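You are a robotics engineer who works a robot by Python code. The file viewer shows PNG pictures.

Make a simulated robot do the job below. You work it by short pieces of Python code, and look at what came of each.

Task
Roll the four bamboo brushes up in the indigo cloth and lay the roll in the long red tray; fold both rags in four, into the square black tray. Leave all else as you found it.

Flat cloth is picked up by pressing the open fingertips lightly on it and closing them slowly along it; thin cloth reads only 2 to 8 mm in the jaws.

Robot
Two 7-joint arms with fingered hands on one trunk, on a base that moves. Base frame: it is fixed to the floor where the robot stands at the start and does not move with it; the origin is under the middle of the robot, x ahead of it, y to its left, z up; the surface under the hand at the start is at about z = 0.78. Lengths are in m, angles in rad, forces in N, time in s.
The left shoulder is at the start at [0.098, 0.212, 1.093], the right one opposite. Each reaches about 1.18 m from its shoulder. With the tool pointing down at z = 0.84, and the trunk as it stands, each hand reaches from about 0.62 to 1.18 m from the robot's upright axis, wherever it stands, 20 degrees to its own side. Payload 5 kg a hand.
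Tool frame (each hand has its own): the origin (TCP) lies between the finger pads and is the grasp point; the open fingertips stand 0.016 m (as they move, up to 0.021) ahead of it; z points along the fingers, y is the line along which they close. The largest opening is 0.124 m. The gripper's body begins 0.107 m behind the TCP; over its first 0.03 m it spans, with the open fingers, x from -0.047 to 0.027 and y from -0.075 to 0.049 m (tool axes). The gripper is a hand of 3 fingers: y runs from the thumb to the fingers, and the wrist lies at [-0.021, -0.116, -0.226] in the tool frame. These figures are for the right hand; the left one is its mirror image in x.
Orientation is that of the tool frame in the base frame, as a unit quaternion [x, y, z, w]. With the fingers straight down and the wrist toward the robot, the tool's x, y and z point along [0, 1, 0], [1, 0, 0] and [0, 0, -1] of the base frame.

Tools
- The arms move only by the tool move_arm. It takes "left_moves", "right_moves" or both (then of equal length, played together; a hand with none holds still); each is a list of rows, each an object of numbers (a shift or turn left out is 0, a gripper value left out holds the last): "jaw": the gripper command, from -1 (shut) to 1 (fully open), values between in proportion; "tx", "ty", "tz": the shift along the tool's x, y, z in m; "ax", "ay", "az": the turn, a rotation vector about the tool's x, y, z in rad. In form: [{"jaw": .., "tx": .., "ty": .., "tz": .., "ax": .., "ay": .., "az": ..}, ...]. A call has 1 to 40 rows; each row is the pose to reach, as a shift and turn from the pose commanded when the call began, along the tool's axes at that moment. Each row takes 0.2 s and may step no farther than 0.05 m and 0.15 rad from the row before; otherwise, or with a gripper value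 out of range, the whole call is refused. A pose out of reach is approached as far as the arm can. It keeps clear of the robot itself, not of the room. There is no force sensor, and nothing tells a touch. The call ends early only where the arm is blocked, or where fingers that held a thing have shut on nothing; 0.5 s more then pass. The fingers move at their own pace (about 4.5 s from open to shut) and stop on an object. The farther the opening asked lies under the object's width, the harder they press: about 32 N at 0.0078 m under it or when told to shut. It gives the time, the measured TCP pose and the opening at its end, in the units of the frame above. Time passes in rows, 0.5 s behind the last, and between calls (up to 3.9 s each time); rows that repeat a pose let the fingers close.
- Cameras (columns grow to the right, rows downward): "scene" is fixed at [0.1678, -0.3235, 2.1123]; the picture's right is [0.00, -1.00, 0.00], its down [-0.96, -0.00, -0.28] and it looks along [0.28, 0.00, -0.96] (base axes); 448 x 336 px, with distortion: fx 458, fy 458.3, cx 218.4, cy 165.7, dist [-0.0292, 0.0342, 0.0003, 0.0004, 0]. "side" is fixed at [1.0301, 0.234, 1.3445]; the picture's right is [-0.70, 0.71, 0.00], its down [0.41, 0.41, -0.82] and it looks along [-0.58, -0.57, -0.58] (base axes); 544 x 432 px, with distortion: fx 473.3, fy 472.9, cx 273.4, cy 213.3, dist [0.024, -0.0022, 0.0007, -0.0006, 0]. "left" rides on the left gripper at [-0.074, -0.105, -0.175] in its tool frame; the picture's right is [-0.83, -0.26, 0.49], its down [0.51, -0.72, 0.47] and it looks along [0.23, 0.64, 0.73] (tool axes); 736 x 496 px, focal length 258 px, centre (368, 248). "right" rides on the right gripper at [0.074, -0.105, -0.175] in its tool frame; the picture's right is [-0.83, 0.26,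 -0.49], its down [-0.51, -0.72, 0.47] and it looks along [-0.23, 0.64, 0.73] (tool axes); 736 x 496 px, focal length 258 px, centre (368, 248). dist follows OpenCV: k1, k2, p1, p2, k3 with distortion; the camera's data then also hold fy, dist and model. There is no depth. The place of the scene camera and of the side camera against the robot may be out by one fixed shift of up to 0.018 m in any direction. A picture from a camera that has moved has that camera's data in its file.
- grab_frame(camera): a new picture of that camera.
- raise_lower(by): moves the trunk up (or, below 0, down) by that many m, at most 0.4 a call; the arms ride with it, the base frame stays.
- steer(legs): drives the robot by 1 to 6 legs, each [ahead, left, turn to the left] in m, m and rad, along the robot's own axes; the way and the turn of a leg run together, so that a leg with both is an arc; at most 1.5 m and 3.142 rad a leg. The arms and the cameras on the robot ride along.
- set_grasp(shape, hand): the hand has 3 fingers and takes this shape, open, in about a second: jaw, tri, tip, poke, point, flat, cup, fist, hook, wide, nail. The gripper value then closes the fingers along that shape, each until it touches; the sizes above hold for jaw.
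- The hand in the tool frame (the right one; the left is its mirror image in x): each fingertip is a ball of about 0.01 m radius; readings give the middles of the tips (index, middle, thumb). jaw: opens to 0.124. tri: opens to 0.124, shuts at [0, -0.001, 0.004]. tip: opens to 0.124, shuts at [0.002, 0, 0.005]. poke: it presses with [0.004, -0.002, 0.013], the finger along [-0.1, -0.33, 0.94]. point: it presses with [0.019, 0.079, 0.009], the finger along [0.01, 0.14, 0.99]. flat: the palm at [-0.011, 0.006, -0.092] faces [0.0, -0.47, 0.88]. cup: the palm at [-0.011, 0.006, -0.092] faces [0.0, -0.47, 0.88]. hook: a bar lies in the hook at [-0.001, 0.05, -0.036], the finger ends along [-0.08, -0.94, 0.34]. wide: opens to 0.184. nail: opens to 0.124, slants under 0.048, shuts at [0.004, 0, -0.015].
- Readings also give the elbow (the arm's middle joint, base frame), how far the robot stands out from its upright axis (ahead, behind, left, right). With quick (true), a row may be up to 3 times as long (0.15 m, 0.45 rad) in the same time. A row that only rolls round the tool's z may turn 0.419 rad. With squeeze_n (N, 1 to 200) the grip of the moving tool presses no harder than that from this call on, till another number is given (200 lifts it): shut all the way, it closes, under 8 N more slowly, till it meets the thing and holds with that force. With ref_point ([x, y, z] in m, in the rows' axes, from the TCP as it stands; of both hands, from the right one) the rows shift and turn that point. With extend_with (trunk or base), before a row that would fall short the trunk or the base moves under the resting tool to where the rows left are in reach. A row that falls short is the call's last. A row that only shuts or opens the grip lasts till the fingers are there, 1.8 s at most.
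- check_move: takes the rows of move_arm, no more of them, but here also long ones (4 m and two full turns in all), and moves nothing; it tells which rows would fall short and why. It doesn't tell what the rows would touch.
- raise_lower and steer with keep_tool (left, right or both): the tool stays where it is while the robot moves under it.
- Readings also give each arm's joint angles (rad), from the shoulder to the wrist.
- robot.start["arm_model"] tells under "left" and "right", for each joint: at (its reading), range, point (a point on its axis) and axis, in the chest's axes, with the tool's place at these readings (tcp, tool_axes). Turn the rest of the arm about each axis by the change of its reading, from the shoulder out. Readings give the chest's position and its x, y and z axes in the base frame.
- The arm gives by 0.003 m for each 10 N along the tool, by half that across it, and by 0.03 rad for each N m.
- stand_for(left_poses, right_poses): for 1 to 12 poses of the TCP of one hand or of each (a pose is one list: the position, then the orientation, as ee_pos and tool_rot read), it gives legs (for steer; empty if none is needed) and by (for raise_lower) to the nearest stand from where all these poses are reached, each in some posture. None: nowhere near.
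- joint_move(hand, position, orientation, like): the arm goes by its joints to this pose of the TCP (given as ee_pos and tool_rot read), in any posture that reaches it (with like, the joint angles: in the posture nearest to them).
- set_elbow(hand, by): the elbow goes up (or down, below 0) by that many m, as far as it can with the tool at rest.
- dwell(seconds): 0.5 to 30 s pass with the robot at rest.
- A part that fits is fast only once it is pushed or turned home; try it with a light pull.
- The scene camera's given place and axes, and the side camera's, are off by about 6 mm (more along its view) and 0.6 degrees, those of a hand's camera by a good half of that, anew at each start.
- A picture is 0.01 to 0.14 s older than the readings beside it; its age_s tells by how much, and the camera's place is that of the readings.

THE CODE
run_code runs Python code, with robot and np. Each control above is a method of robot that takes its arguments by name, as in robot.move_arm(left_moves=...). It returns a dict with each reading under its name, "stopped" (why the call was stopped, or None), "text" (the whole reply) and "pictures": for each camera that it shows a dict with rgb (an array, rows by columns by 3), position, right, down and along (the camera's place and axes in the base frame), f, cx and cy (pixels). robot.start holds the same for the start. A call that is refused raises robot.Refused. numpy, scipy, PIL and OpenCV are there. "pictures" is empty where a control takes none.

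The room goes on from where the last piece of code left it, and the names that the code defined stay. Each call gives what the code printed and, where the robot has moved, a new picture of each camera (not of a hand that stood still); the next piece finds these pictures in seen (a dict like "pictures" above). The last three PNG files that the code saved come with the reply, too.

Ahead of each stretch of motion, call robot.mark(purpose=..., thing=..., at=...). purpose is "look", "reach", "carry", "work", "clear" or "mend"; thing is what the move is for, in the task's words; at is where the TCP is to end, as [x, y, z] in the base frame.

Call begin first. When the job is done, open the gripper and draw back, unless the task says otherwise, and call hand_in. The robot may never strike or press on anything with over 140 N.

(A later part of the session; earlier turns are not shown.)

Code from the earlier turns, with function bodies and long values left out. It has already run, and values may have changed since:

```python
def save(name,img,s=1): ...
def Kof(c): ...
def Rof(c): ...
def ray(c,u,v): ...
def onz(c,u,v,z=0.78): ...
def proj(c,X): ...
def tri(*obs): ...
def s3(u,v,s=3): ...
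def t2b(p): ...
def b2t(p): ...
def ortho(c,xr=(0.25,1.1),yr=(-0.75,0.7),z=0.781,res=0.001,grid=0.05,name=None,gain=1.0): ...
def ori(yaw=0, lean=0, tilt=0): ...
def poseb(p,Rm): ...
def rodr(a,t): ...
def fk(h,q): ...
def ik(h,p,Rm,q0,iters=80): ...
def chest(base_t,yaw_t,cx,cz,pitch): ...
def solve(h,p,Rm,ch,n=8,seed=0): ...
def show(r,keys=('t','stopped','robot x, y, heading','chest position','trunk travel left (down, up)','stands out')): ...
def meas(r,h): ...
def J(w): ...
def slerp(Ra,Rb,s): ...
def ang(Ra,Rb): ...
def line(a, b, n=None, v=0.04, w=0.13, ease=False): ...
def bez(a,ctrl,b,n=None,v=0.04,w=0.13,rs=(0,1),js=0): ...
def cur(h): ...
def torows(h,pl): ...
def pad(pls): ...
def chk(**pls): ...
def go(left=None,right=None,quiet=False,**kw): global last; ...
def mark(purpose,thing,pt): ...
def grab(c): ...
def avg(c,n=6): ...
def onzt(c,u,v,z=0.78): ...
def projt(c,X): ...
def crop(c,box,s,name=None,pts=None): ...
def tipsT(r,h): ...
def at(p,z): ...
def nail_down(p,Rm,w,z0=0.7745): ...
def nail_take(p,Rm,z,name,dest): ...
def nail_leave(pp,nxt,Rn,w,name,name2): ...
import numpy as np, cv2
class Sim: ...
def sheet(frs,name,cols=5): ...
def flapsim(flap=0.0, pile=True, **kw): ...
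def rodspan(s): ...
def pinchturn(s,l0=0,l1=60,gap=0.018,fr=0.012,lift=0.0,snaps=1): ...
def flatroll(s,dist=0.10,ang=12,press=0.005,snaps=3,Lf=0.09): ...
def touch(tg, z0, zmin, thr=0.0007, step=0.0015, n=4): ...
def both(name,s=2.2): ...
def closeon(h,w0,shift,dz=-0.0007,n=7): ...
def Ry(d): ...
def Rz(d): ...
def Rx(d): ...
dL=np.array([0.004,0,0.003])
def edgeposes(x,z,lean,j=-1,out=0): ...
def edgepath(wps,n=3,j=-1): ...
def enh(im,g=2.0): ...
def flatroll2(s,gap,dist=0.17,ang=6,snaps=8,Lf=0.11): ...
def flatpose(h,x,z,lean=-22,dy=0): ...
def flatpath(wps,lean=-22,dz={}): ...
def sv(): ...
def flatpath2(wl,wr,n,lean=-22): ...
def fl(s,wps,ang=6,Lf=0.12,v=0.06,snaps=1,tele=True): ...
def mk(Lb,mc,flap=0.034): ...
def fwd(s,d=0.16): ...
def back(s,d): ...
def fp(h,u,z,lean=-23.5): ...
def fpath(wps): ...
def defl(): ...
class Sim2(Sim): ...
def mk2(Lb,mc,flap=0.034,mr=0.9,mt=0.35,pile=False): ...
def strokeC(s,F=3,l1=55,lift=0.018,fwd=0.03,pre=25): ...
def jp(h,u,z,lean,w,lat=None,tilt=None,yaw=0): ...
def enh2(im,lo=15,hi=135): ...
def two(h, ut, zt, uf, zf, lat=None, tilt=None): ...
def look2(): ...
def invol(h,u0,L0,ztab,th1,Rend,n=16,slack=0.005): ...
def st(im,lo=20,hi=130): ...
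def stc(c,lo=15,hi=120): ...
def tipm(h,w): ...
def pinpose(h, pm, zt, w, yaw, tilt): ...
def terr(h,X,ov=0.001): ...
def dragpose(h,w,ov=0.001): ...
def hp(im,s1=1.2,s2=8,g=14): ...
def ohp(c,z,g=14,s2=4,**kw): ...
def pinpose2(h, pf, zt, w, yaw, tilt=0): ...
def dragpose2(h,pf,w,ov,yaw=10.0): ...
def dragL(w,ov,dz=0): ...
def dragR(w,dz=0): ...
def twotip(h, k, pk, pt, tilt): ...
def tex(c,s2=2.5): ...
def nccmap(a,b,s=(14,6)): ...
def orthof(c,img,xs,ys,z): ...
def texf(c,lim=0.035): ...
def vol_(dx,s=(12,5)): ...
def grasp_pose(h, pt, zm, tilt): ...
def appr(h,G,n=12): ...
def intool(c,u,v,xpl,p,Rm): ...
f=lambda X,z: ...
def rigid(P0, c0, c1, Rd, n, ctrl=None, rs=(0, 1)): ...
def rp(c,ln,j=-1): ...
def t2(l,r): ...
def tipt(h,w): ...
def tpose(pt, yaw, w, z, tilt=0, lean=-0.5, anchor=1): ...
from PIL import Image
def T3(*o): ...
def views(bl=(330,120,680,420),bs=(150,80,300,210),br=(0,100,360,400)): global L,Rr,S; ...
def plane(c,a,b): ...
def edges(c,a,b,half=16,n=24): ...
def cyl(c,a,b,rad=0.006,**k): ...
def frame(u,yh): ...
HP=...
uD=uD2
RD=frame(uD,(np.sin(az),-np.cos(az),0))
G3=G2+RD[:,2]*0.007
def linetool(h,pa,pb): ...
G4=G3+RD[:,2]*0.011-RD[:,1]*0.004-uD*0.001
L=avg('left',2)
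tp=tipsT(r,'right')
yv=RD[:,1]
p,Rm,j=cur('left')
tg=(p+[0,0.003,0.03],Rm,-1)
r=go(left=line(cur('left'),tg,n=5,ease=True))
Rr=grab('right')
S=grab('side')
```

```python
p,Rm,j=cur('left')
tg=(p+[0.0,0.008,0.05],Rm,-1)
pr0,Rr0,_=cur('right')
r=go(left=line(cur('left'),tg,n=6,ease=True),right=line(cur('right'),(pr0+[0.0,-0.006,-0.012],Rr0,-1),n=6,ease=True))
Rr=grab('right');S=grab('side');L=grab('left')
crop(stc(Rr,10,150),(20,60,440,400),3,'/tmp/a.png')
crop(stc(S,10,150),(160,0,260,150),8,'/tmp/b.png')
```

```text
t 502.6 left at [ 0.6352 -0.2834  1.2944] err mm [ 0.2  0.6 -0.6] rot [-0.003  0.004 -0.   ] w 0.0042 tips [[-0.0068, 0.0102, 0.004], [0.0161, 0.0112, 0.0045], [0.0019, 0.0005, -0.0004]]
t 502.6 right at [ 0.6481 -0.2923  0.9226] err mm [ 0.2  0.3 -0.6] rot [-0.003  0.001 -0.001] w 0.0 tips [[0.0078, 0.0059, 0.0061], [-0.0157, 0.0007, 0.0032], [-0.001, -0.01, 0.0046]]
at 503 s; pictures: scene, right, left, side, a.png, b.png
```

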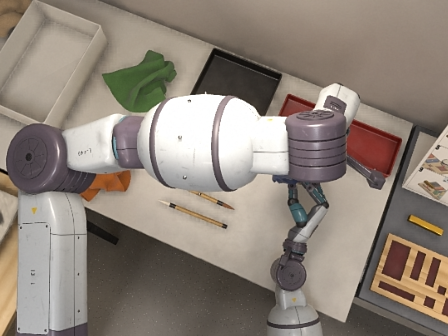

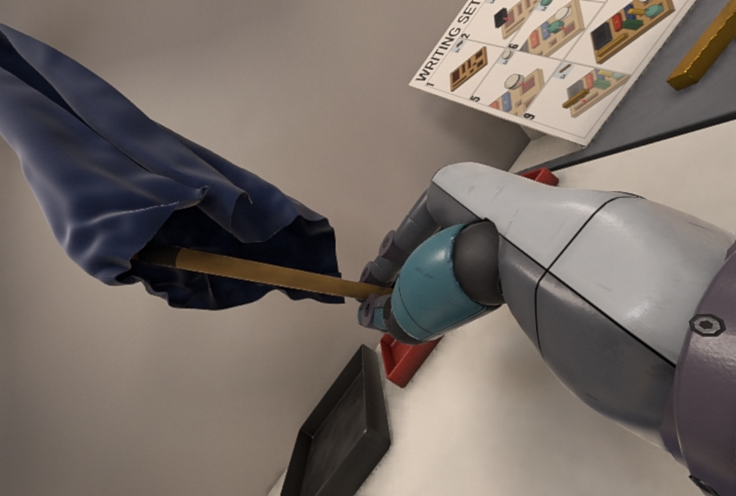

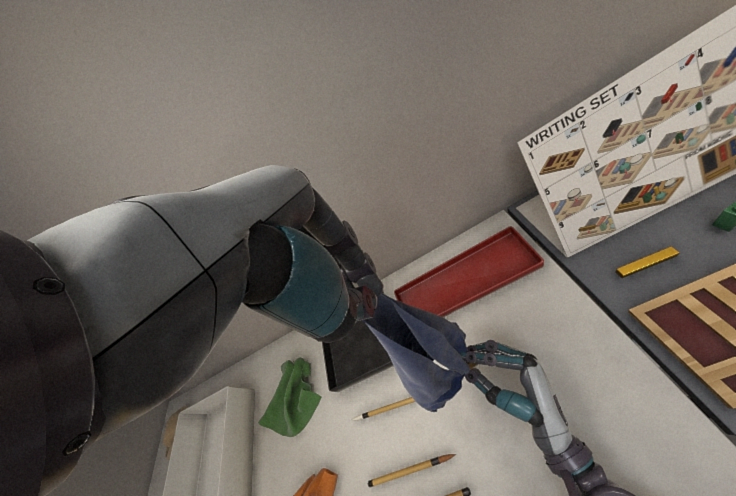

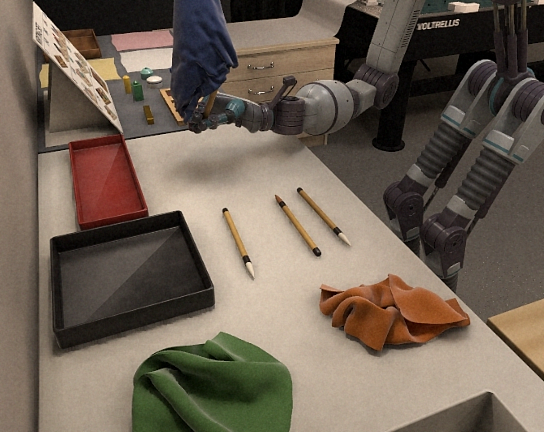

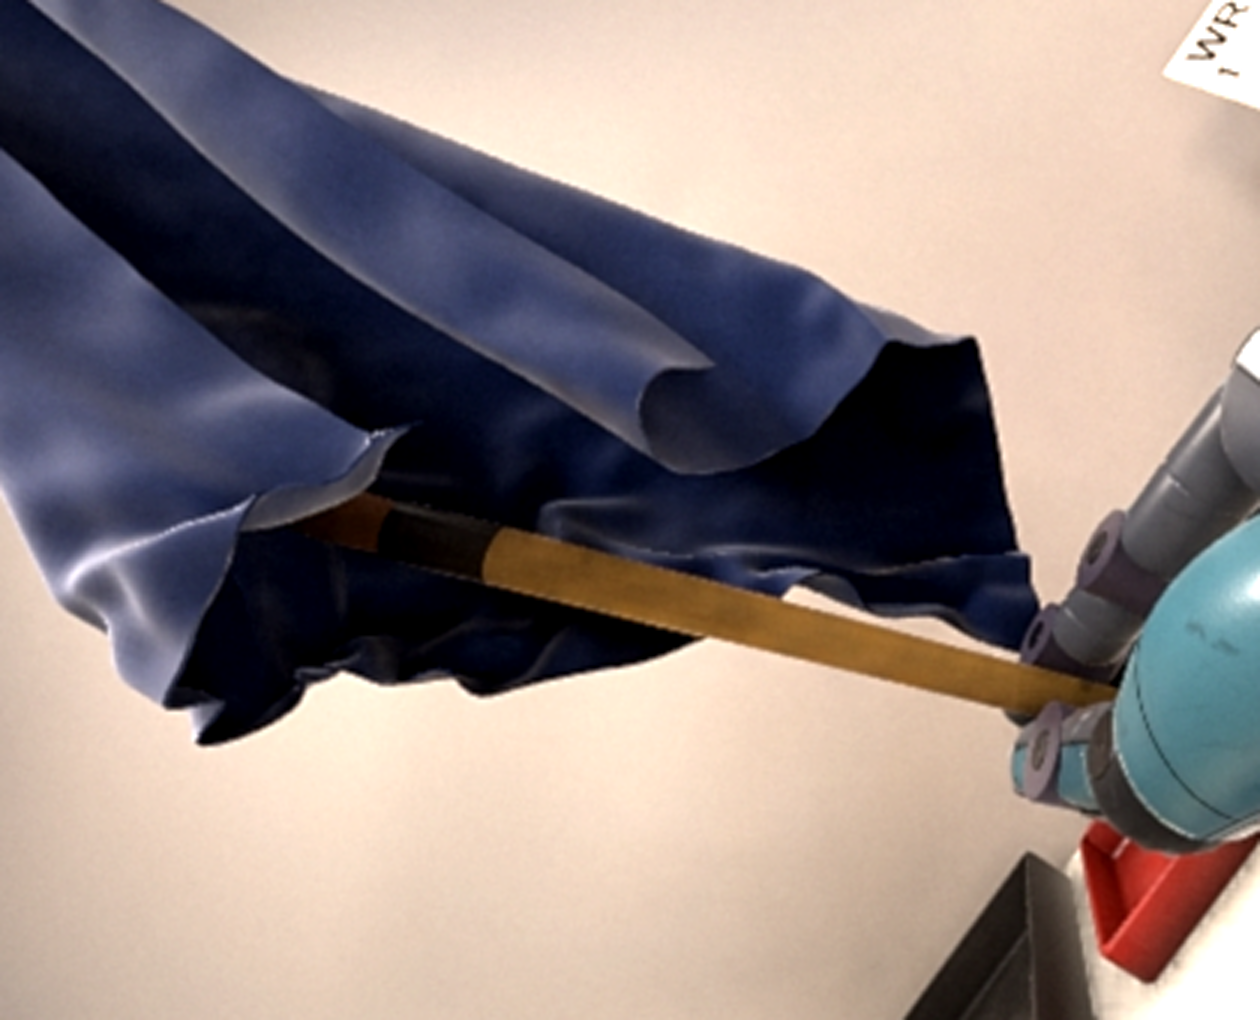

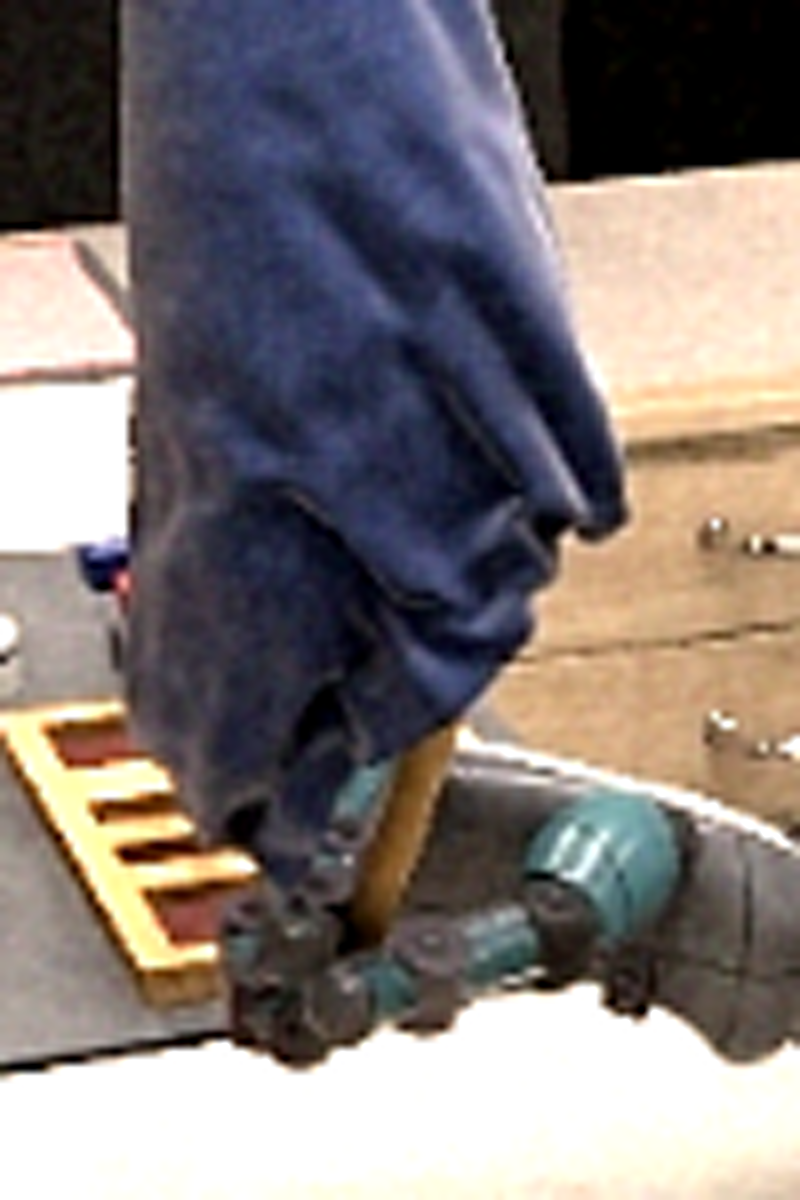

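```python
pa=plane(Rr,(20+490/3-.5-2,60+556/3-.5+2.5),(20+1000/3-.5-2,60+683/3-.5+2.5));pb=plane(S,(160+433/8-.5+1,750/8-.5),(160+376/8-.5+1,920/8-.5))
lt=linetool('right',pa,pb);print(lt)
ub=lt[3]-lt[1];ub/=np.linalg.norm(ub);print(ub)
A_=frame(ub,(0,1,0));uw=np.array([0,np.cos(0.03),np.sin(0.03)]);B_=frame(uw,(1,0,0));Rp=B_@A_.T
print(Rp.round(2))
g0=lt[1]
pk=np.array([0.595,-0.135,0.0])-Rp@g0;pk[2]=0.7985
park=(pk,Rp,-1)
p6=bez(cur('right'),[(0.60,-0.33,0.90),(0.56,-0.28,0.86),(0.585,-0.15,0.87),at(pk,0.85)],park,rs=(0,0.62))
print(len(p6))
pl=bez(cur('left'),[(0.66,-0.29,1.32)],(np.array([0.70,-0.32,1.31]),ori(0,-1.5),-1),n=10)
for a in p6[::2]: print(a[0].round(3),(a[0]+a[1]@(g0+ub*0.19)).round(3),(a[0]+a[1]@[-0.021,-0.116,-0.226]).round(3))
c=chk(left=pl,right=p6)
```

```text
[array([-0.016 ,  0.0017, -0.0175]), array([ 0.    , -0.0025, -0.0166]), array([ 0.009 , -0.0049, -0.0162]), array([ 0.12  , -0.0338, -0.0101]), array([ 0.19  , -0.052 , -0.0063])]
[ 0.9663 -0.252   0.0523]
[[ 0.25  0.97  0.01]
 [ 0.96 -0.25  0.08]
 [ 0.08 -0.01 -1.  ]]
25
[ 0.643 -0.296  0.921] [ 0.582 -0.246  1.094] [ 0.405 -0.376  0.88 ]
[ 0.63  -0.302  0.914] [ 0.582 -0.232  1.084] [ 0.392 -0.393  0.904]
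[ 0.614 -0.301  0.903] [ 0.581 -0.208  1.066] [ 0.381 -0.4    0.933]
[ 0.6   -0.29   0.892] [ 0.58  -0.171  1.039] [ 0.377 -0.389  0.966]
[ 0.591 -0.27   0.882] [ 0.583 -0.126  1.007] [ 0.386 -0.362  1.003]
[ 0.586 -0.246  0.875] [ 0.585 -0.081  0.969] [ 0.405 -0.32   1.039]
[ 0.584 -0.222  0.868] [ 0.585 -0.04   0.927] [ 0.432 -0.266  1.068]
[ 0.585 -0.197  0.862] [ 0.582 -0.008  0.884] [ 0.464 -0.206  1.086]
[ 0.587 -0.173  0.854] [0.585 0.016 0.877] [ 0.467 -0.183  1.079]
[ 0.591 -0.153  0.844] [0.589 0.036 0.866] [ 0.471 -0.163  1.068]
[ 0.595 -0.14   0.829] [0.593 0.049 0.851] [ 0.475 -0.149  1.053]
[ 0.597 -0.135  0.812] [0.595 0.054 0.835] [ 0.477 -0.145  1.037]
[ 0.598 -0.134  0.798] [0.595 0.055 0.821] [ 0.477 -0.144  1.023]
CHECK every row is in reach
left fingertips at the last pose, as now bent (base frame): [[0.519, -0.584, 1.306], [0.53, -0.563, 1.306], [0.514, -0.572, 1.311]]
right fingertips at the last pose, as now bent (base frame): [[0.503, -0.359, 0.793], [0.485, -0.376, 0.794], [0.485, -0.358, 0.794]]
at 508 s; pictures: scene, side
```

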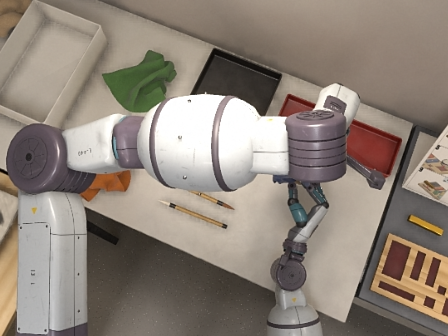

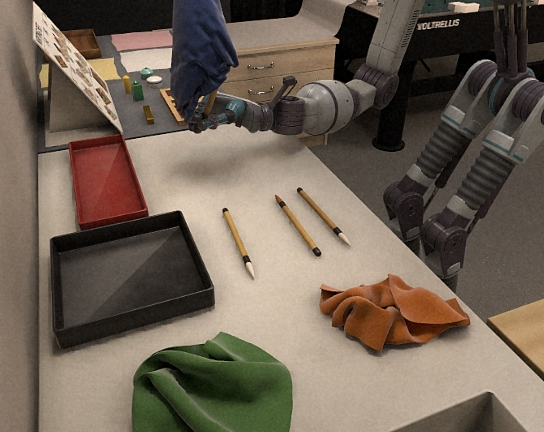

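```python
uw=np.array([0,np.cos(-0.12),np.sin(-0.12)]);B_=frame(uw,(1,0,0));Rp=B_@A_.T
pk=np.array([0.596,-0.135,0.0])-Rp@g0;pk[2]=0.7985
park=(pk,Rp,-1)
p6=bez(cur('right'),[(0.62,-0.34,0.885),(0.56,-0.28,0.86),(0.585,-0.15,0.88),at(pk,0.86)],park,rs=(0.06,0.7),n=25)
pl=bez(cur('left'),[(0.635,-0.285,1.345),(0.66,-0.29,1.34)],(np.array([0.69,-0.31,1.325]),ori(0,-1.5),-1),n=9)
print((pk+Rp@(g0+ub*0.19)).round(3))
c=chk(left=pl,right=p6)
if 'every row' in c['text']:
    mark('mend','bamboo brush',park[0])
    r=go(left=pl,right=p6)
    S=grab('side');Rr=grab('right');crop(S,(200,130,380,300),5,'/tmp/a.png')
```

```text
[0.596 0.054 0.792]
CHECK every row is in reach
left fingertips at the last pose, as now bent (base frame): [[0.514, -0.571, 1.321], [0.524, -0.55, 1.321], [0.509, -0.559, 1.326]]
right fingertips at the last pose, as now bent (base frame): [[0.502, -0.363, 0.792], [0.485, -0.379, 0.796], [0.484, -0.361, 0.794]]
t 516.0 left at [ 0.69   -0.3097  1.3247] err mm [ 0.   0.3 -0.3] rot [-0.003  0.004 -0.   ] w 0.0042 tips [[-0.0068, 0.0102, 0.004], [0.0161, 0.0112, 0.0045], [0.0019, 0.0005, -0.0004]]
t 516.0 right at [ 0.5986 -0.1371  0.7984] err mm [-0.  -0.3 -0.1] rot [-0.001 -0.002 -0.001] w 0.0 tips [[0.0072, 0.0044, 0.0058], [-0.0162, 0.0024, 0.0028], [-0.0023, -0.0099, 0.0043]]
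at 516 s; pictures: scene, right, left, side, a.png
```

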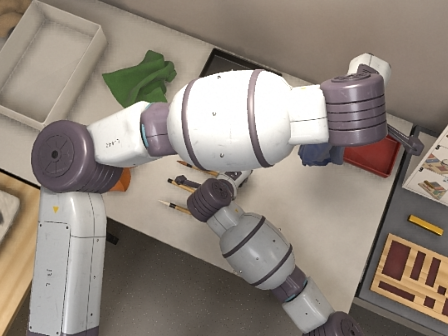

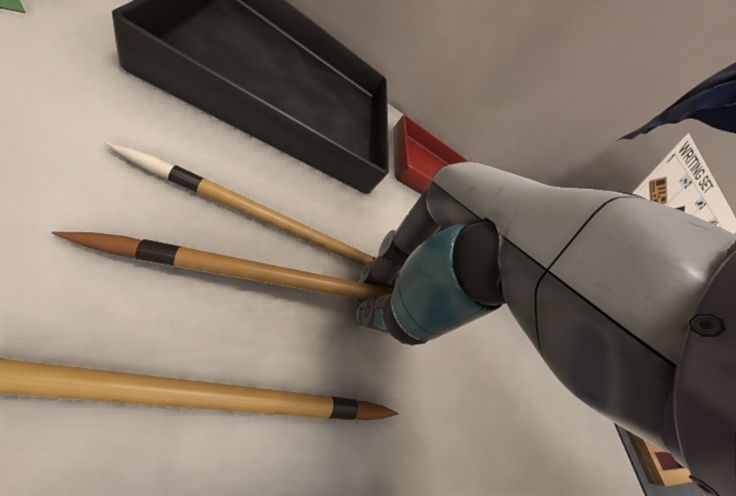

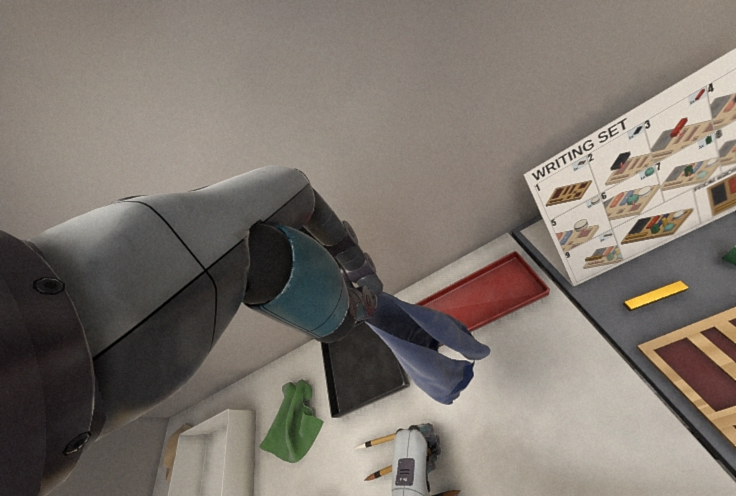

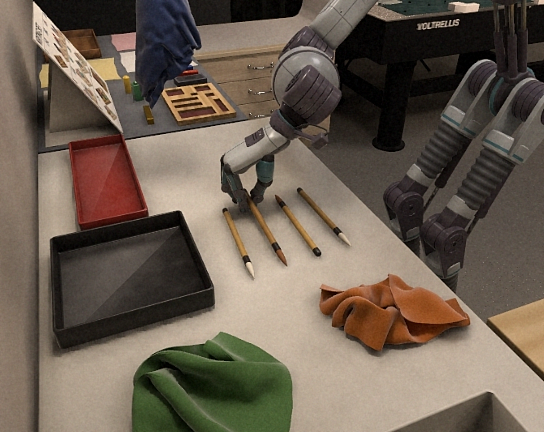

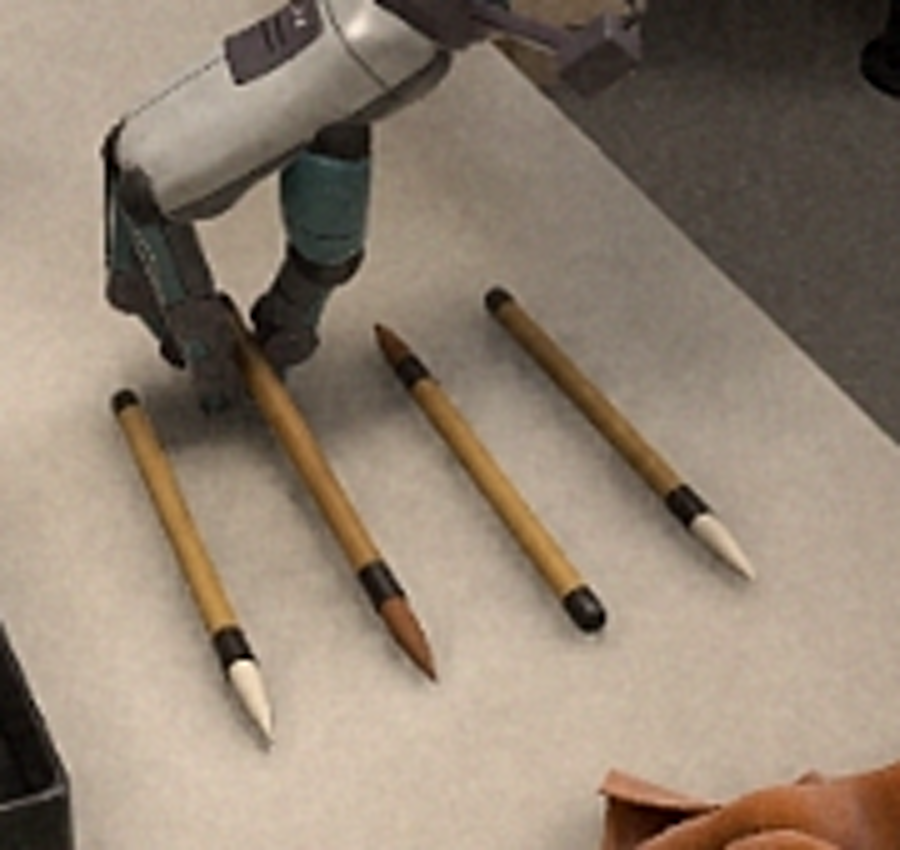

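```python
p,Rm,j=cur('right')
rel=[(p,Rm,J(0.013))]*2+[(p,Rm,J(0.02)),(p+[0,0,0.002],Rm,J(0.024)),(p+[0,0,0.006],Rm,J(0.026))]
uu=np.array([0,0.3,0.954]);RH=frame(uu,(1,-0.25,0));print(RH.round(2))
PH=(np.array([0.585,-0.44,1.0]),RH,J(0.05))
p7=bez(rel[-1],[p+[0,0,0.09],(0.50,-0.30,0.90),(0.53,-0.47,0.95)],PH,rs=(0.25,1),js=0.15)
pl=[cur('left')]*(len(rel)+len(p7)-12)+line(cur('left'),(np.array([0.645,-0.285,1.25]),ori(0,-1.5),-1),n=12,ease=True)
print(len(p7),[round(min(np.hypot(*(q[:2]-b[0][:2])) for q in a[0]+HP@a[1].T),3) for a,b in zip(rel+p7,pl)])
c=chk(left=pl,right=rel+p7)
if 'every row' in c['text']:
    mark('mend','indigo cloth',PH[0])
    r=go(left=pl,right=rel+p7)
    Rr=grab('right');S=grab('side');L=grab('left')
    crop(stc(Rr,10,150),(60,60,440,420),3,'/tmp/a.png');crop(stc(L,10,150),(350,270,560,450),5,'/tmp/b.png')
```

```text
[[ 0.    0.97  0.23]
 [ 0.3  -0.22  0.93]
 [ 0.95  0.07 -0.29]]
17 [np.float64(0.133), np.float64(0.133), np.float64(0.133), np.float64(0.133), np.float64(0.133), np.float64(0.132), np.float64(0.125), np.float64(0.115), np.float64(0.102), np.float64(0.089), np.float64(0.078), np.float64(0.075), np.float64(0.07), np.float64(0.071), np.float64(0.086), np.float64(0.105), np.float64(0.116), np.float64(0.129), np.float64(0.142), np.float64(0.151), np.float64(0.152), np.float64(0.148)]
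CHECK every row is in reach
left fingertips at the last pose, as now bent (base frame): [[0.483, -0.53, 1.246], [0.493, -0.509, 1.246], [0.477, -0.518, 1.251]]
right fingertips at the last pose, as now bent (base frame): [[0.368, -0.634, 1.006], [0.361, -0.641, 0.984], [0.353, -0.629, 0.996]]
t 524.2 left at [ 0.6454 -0.2843  1.25  ] err mm [0.4 0.7 0. ] rot [-0.002  0.001 -0.   ] w 0.0042 tips [[-0.0068, 0.0102, 0.004], [0.0161, 0.0112, 0.0045], [0.0019, 0.0005, -0.0004]]
t 524.2 right at [ 0.5852 -0.4397  1.0004] err mm [0.2 0.3 0.4] rot [-0.001  0.     0.002] w 0.0501 tips [[0.0082, 0.0353, 0.0051], [-0.0165, 0.0353, 0.0055], [0.0003, -0.0364, 0.003]]
at 525 s; pictures: scene, right, left, side, a.png, b.png
```

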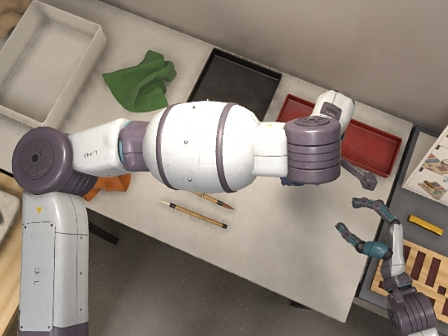

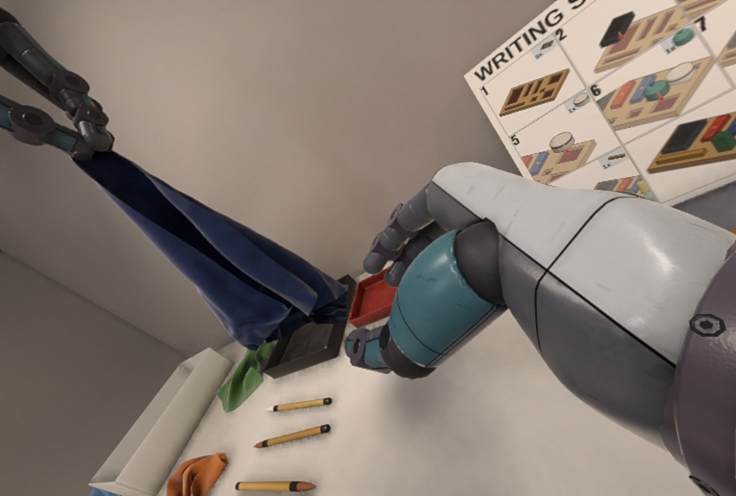

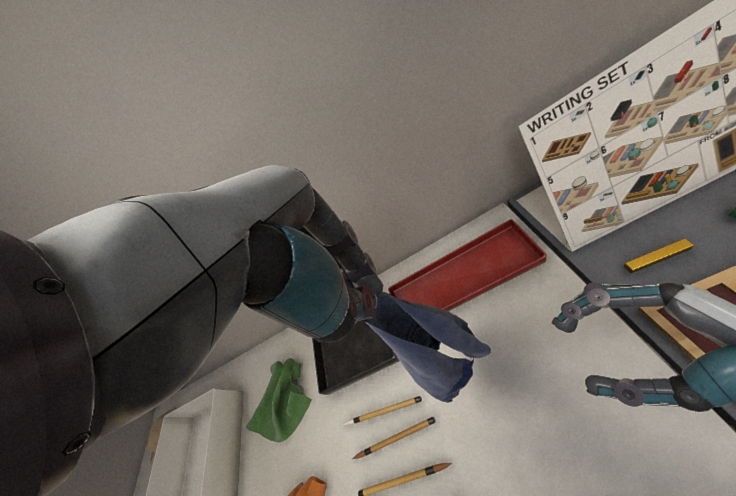

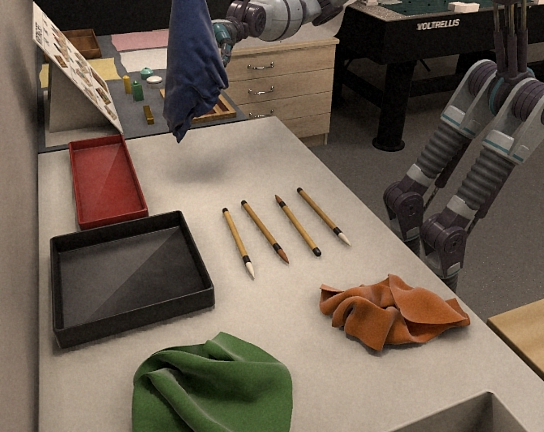

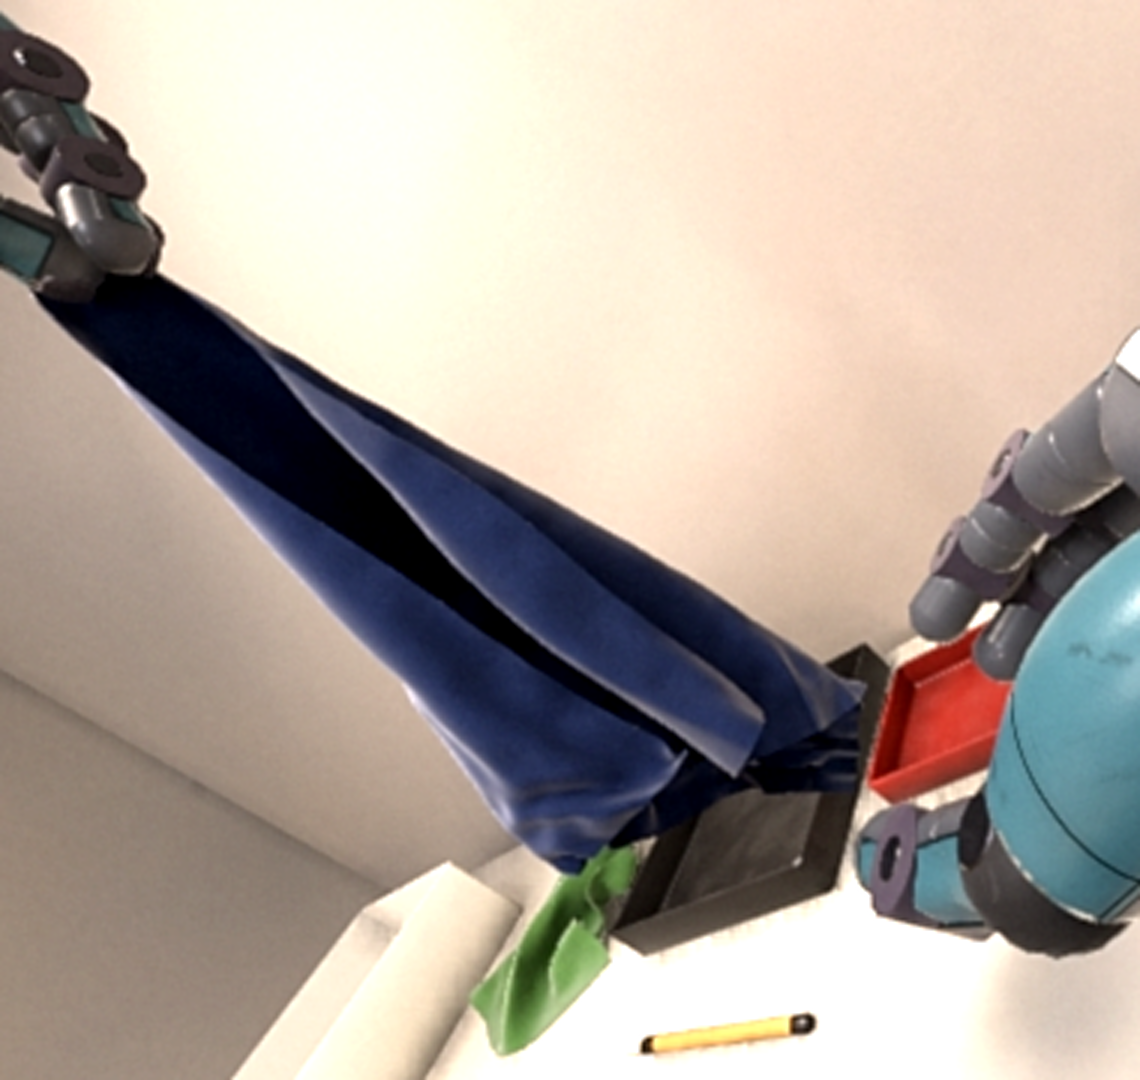

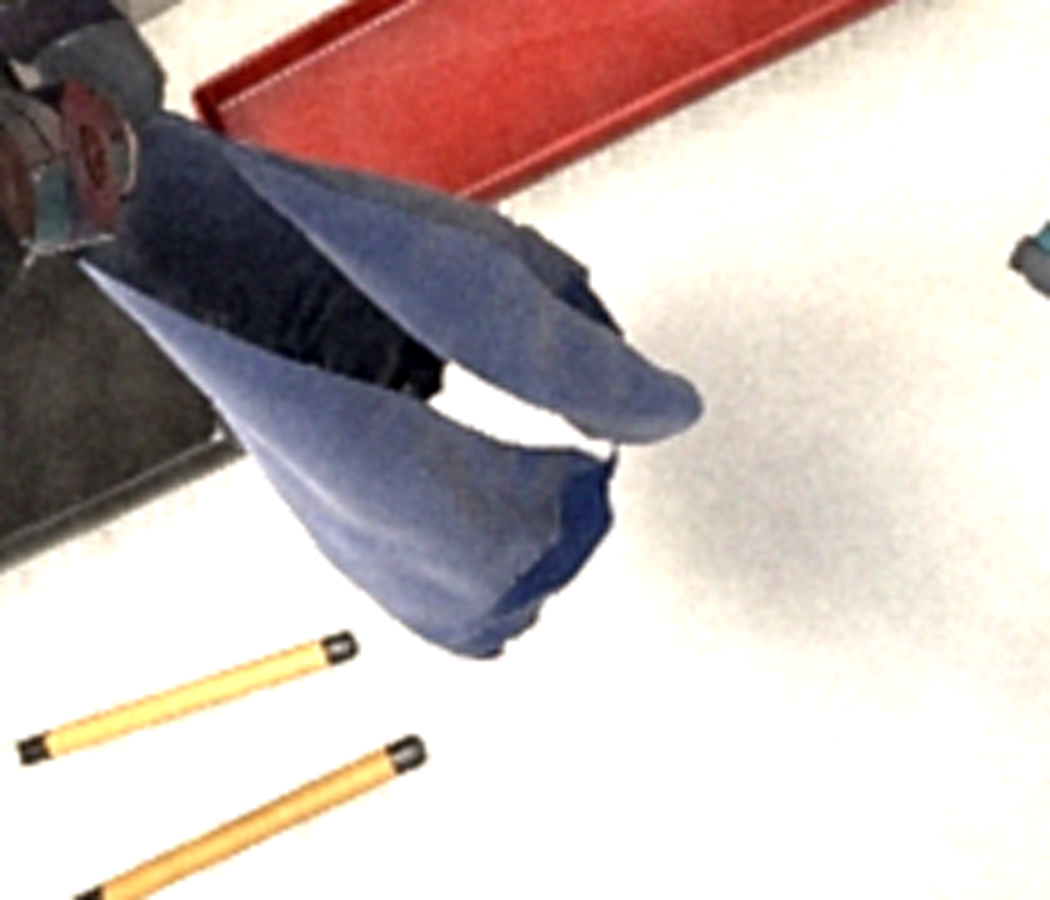

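```python
Rr=avg('right',5);L=avg('left',5)
crop(stc(Rr,10,110),(260,255,360,345),10,'/tmp/a.png');crop(stc(L,10,120),(430,300,505,390),12,'/tmp/b.png')
print(T3((Rr,305.5,318.7),(L,475,358.3)))
print(T3((Rr,314.5,300),(L,490,351)))
print('other',T3((Rr,288.3,310),(L,472.5,360)))
```

```text
(array([ 0.631 , -0.3163,  0.9827]), [0.0023, 0.0023])
(array([ 0.6321, -0.3438,  0.9967]), [0.0019, 0.0019])
other (array([ 0.6257, -0.3149,  1.0073]), [0.0013, 0.0013])
at 526 s; pictures: a.png, b.png
```

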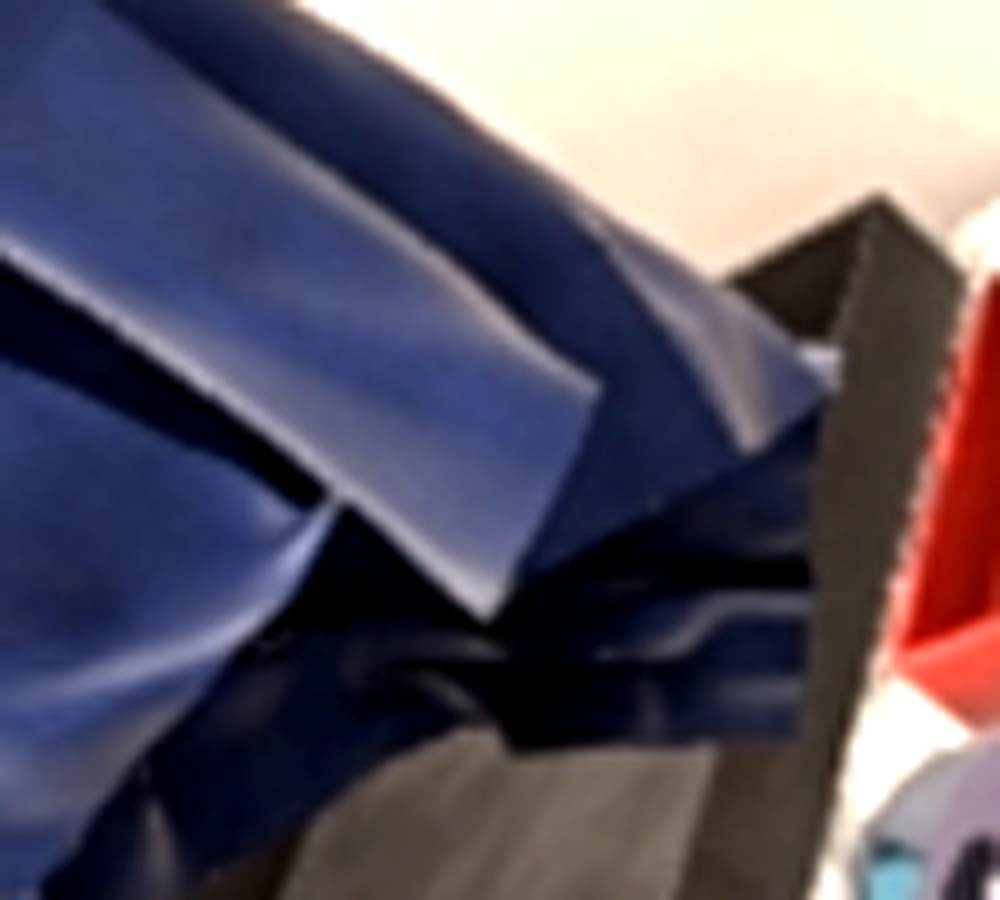

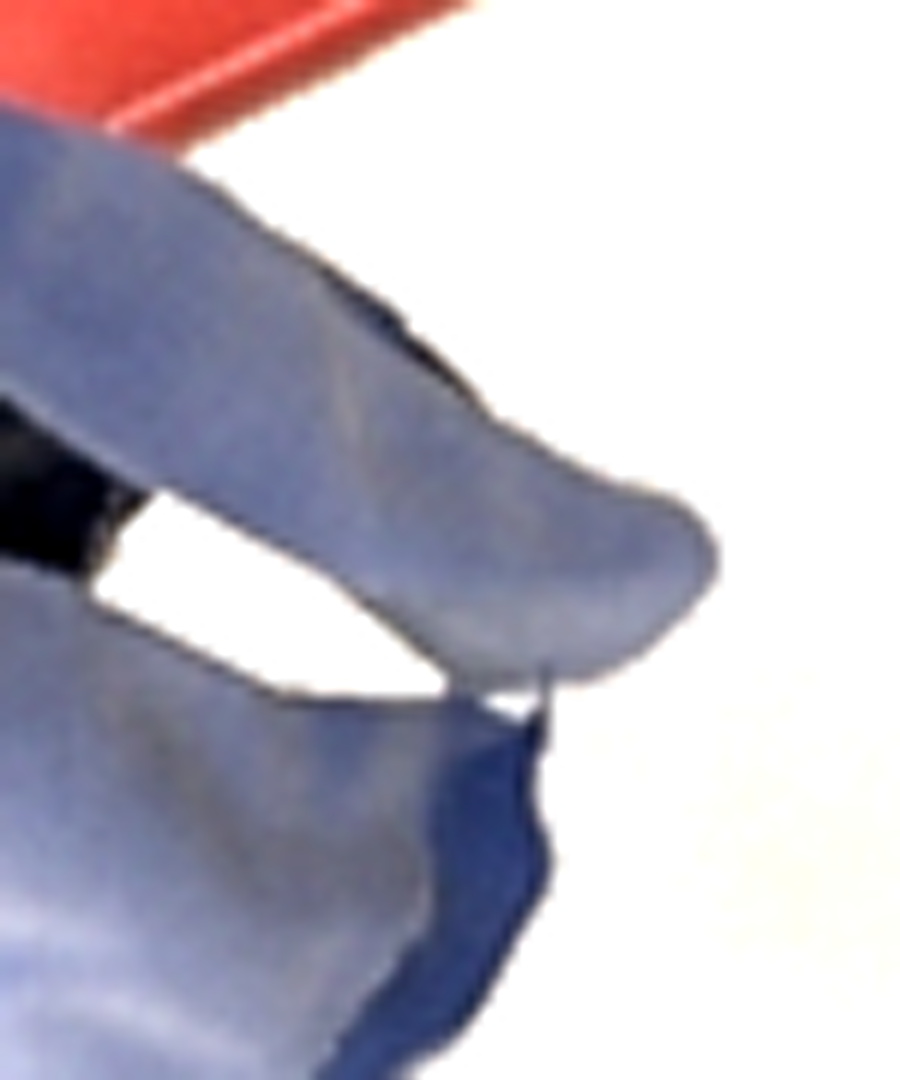

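```python
ims=[];ims2=[]
for k in range(3):
    Rr=avg('right',3);L=avg('left',3)
    ims.append(crop(stc(Rr,10,110),(270,270,340,335),6));ims2.append(crop(stc(L,10,120),(440,315,510,380),6))
Image.fromarray(np.vstack([np.hstack(ims),np.hstack(ims2)])).save('/tmp/a.png')
S=avg('side',3);crop(stc(S,10,150),(150,0,260,150),7,'/tmp/b.png')
print(robot.grab_frame(camera='side')['text'][:200])
```

```text
taken
at 526 s; pictures: a.png, b.png
```

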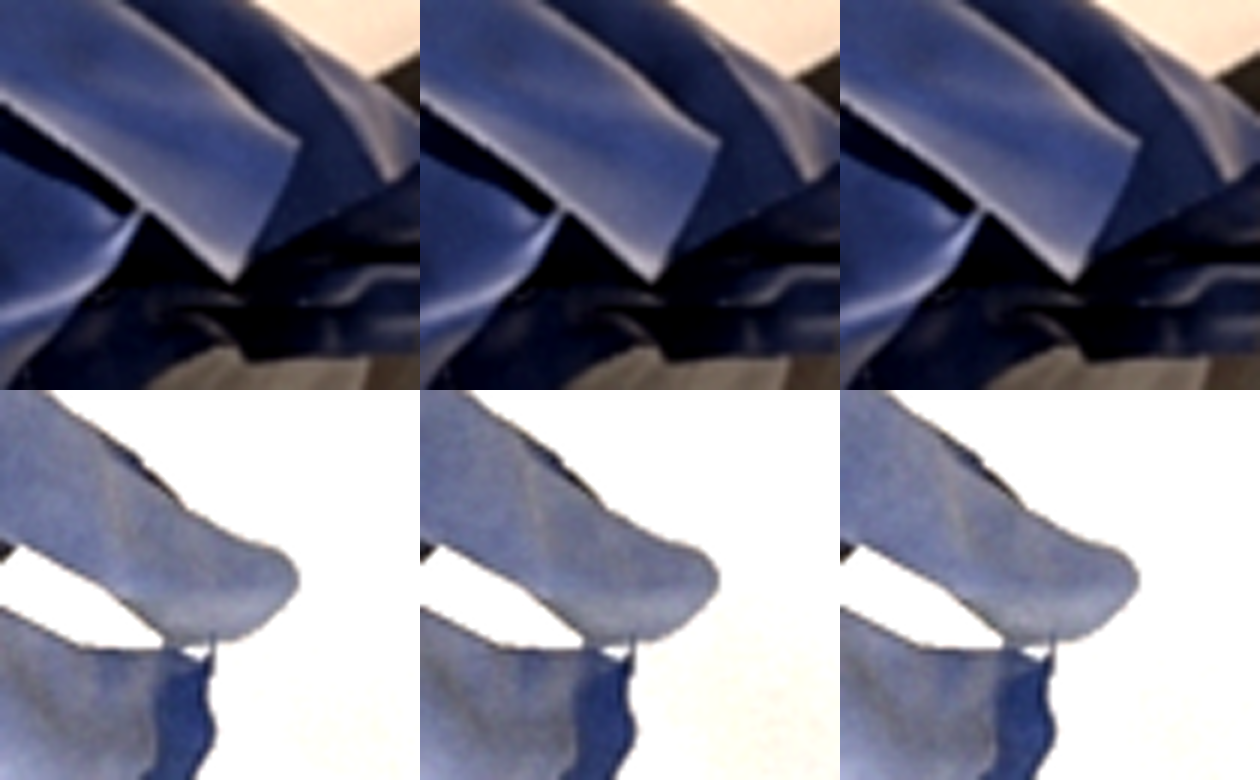

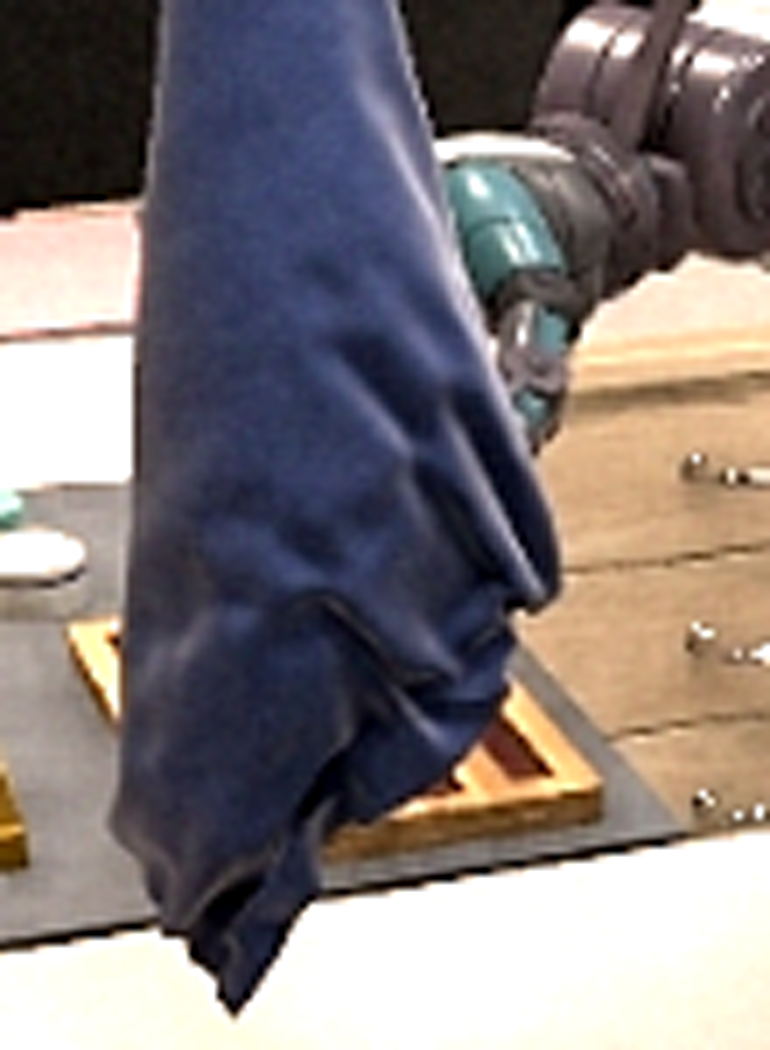

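```python
for uv in [(469,356.5),(474,356.5),(479,356)]: print('fold',uv,T3((Rr,308.3,316.8),(L,*uv)))
for uv in [(489.3,346.5),(487,341.5),(484,340.3)]: print('outer',uv,T3((Rr,319.5,293.5),(L,*uv)))
print('other',T3((Rr,293.5,304),(L,475.2,355)))
print('main right bound',T3((Rr,343.5,290),(L,469,333)),T3((Rr,335,300),(L,469,333)))
```

```text
fold (469, 356.5) (array([ 0.6391, -0.3097,  0.9767]), [0.0009, 0.0009])
fold (474, 356.5) (array([ 0.6348, -0.3164,  0.9802]), [0.0017, 0.0017])
fold (479, 356) (array([ 0.631 , -0.323 ,  0.9837]), [0.0028, 0.0028])
outer (489.3, 346.5) (array([ 0.6393, -0.3471,  0.996 ]), [0.0035, 0.0035])
outer (487, 341.5) (array([ 0.6445, -0.346 ,  0.9947]), [0.0005, 0.0005])
outer (484, 340.3) (array([ 0.6479, -0.3428,  0.9929]), [0.0002, 0.0002])
other (array([ 0.6305, -0.3219,  1.0079]), [0.0007, 0.0007])
main right bound (array([ 0.6836, -0.3309,  0.9542]), [0.0076, 0.0076]) (array([ 0.6762, -0.3253,  0.9564]), [0.0012, 0.0012])
at 526 s; pictures: none, as the robot has not moved
```

```python
uu=np.array([0.03,0.25,0.968]);uu/=np.linalg.norm(uu);RH=frame(uu,(1,-0.05,0))
gp=np.array([0.638,-0.331,1.021])
GH=(gp-RH@[0,0,0.004],RH,J(0.03))
p8=bez(cur('right'),[GH[0]-RH[:,2]*0.08,GH[0]-RH[:,2]*0.04],GH,n=9)
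mark('mend','indigo cloth',GH[0])
r=go(right=p8)
Rr=avg('right',3);L=avg('left',3);tp=tipsT(r,'right')
crop(stc(Rr,10,130),(270,220,430,380),6,'/tmp/a.png',pts=tp);crop(stc(L,10,150),(420,290,560,410),8,'/tmp/b.png',pts=tp+dL)
```

```text
t 528.5 right at [ 0.6379 -0.3343  1.0222] err mm [0.1 0.6 0.2] rot [-0.002  0.001 -0.001] w 0.0309 tips [[0.008, 0.0252, 0.0051], [-0.0156, 0.0256, 0.0052], [0.0001, -0.0258, 0.0032]]
at 529 s; pictures: scene, right, side, a.png, b.png
```

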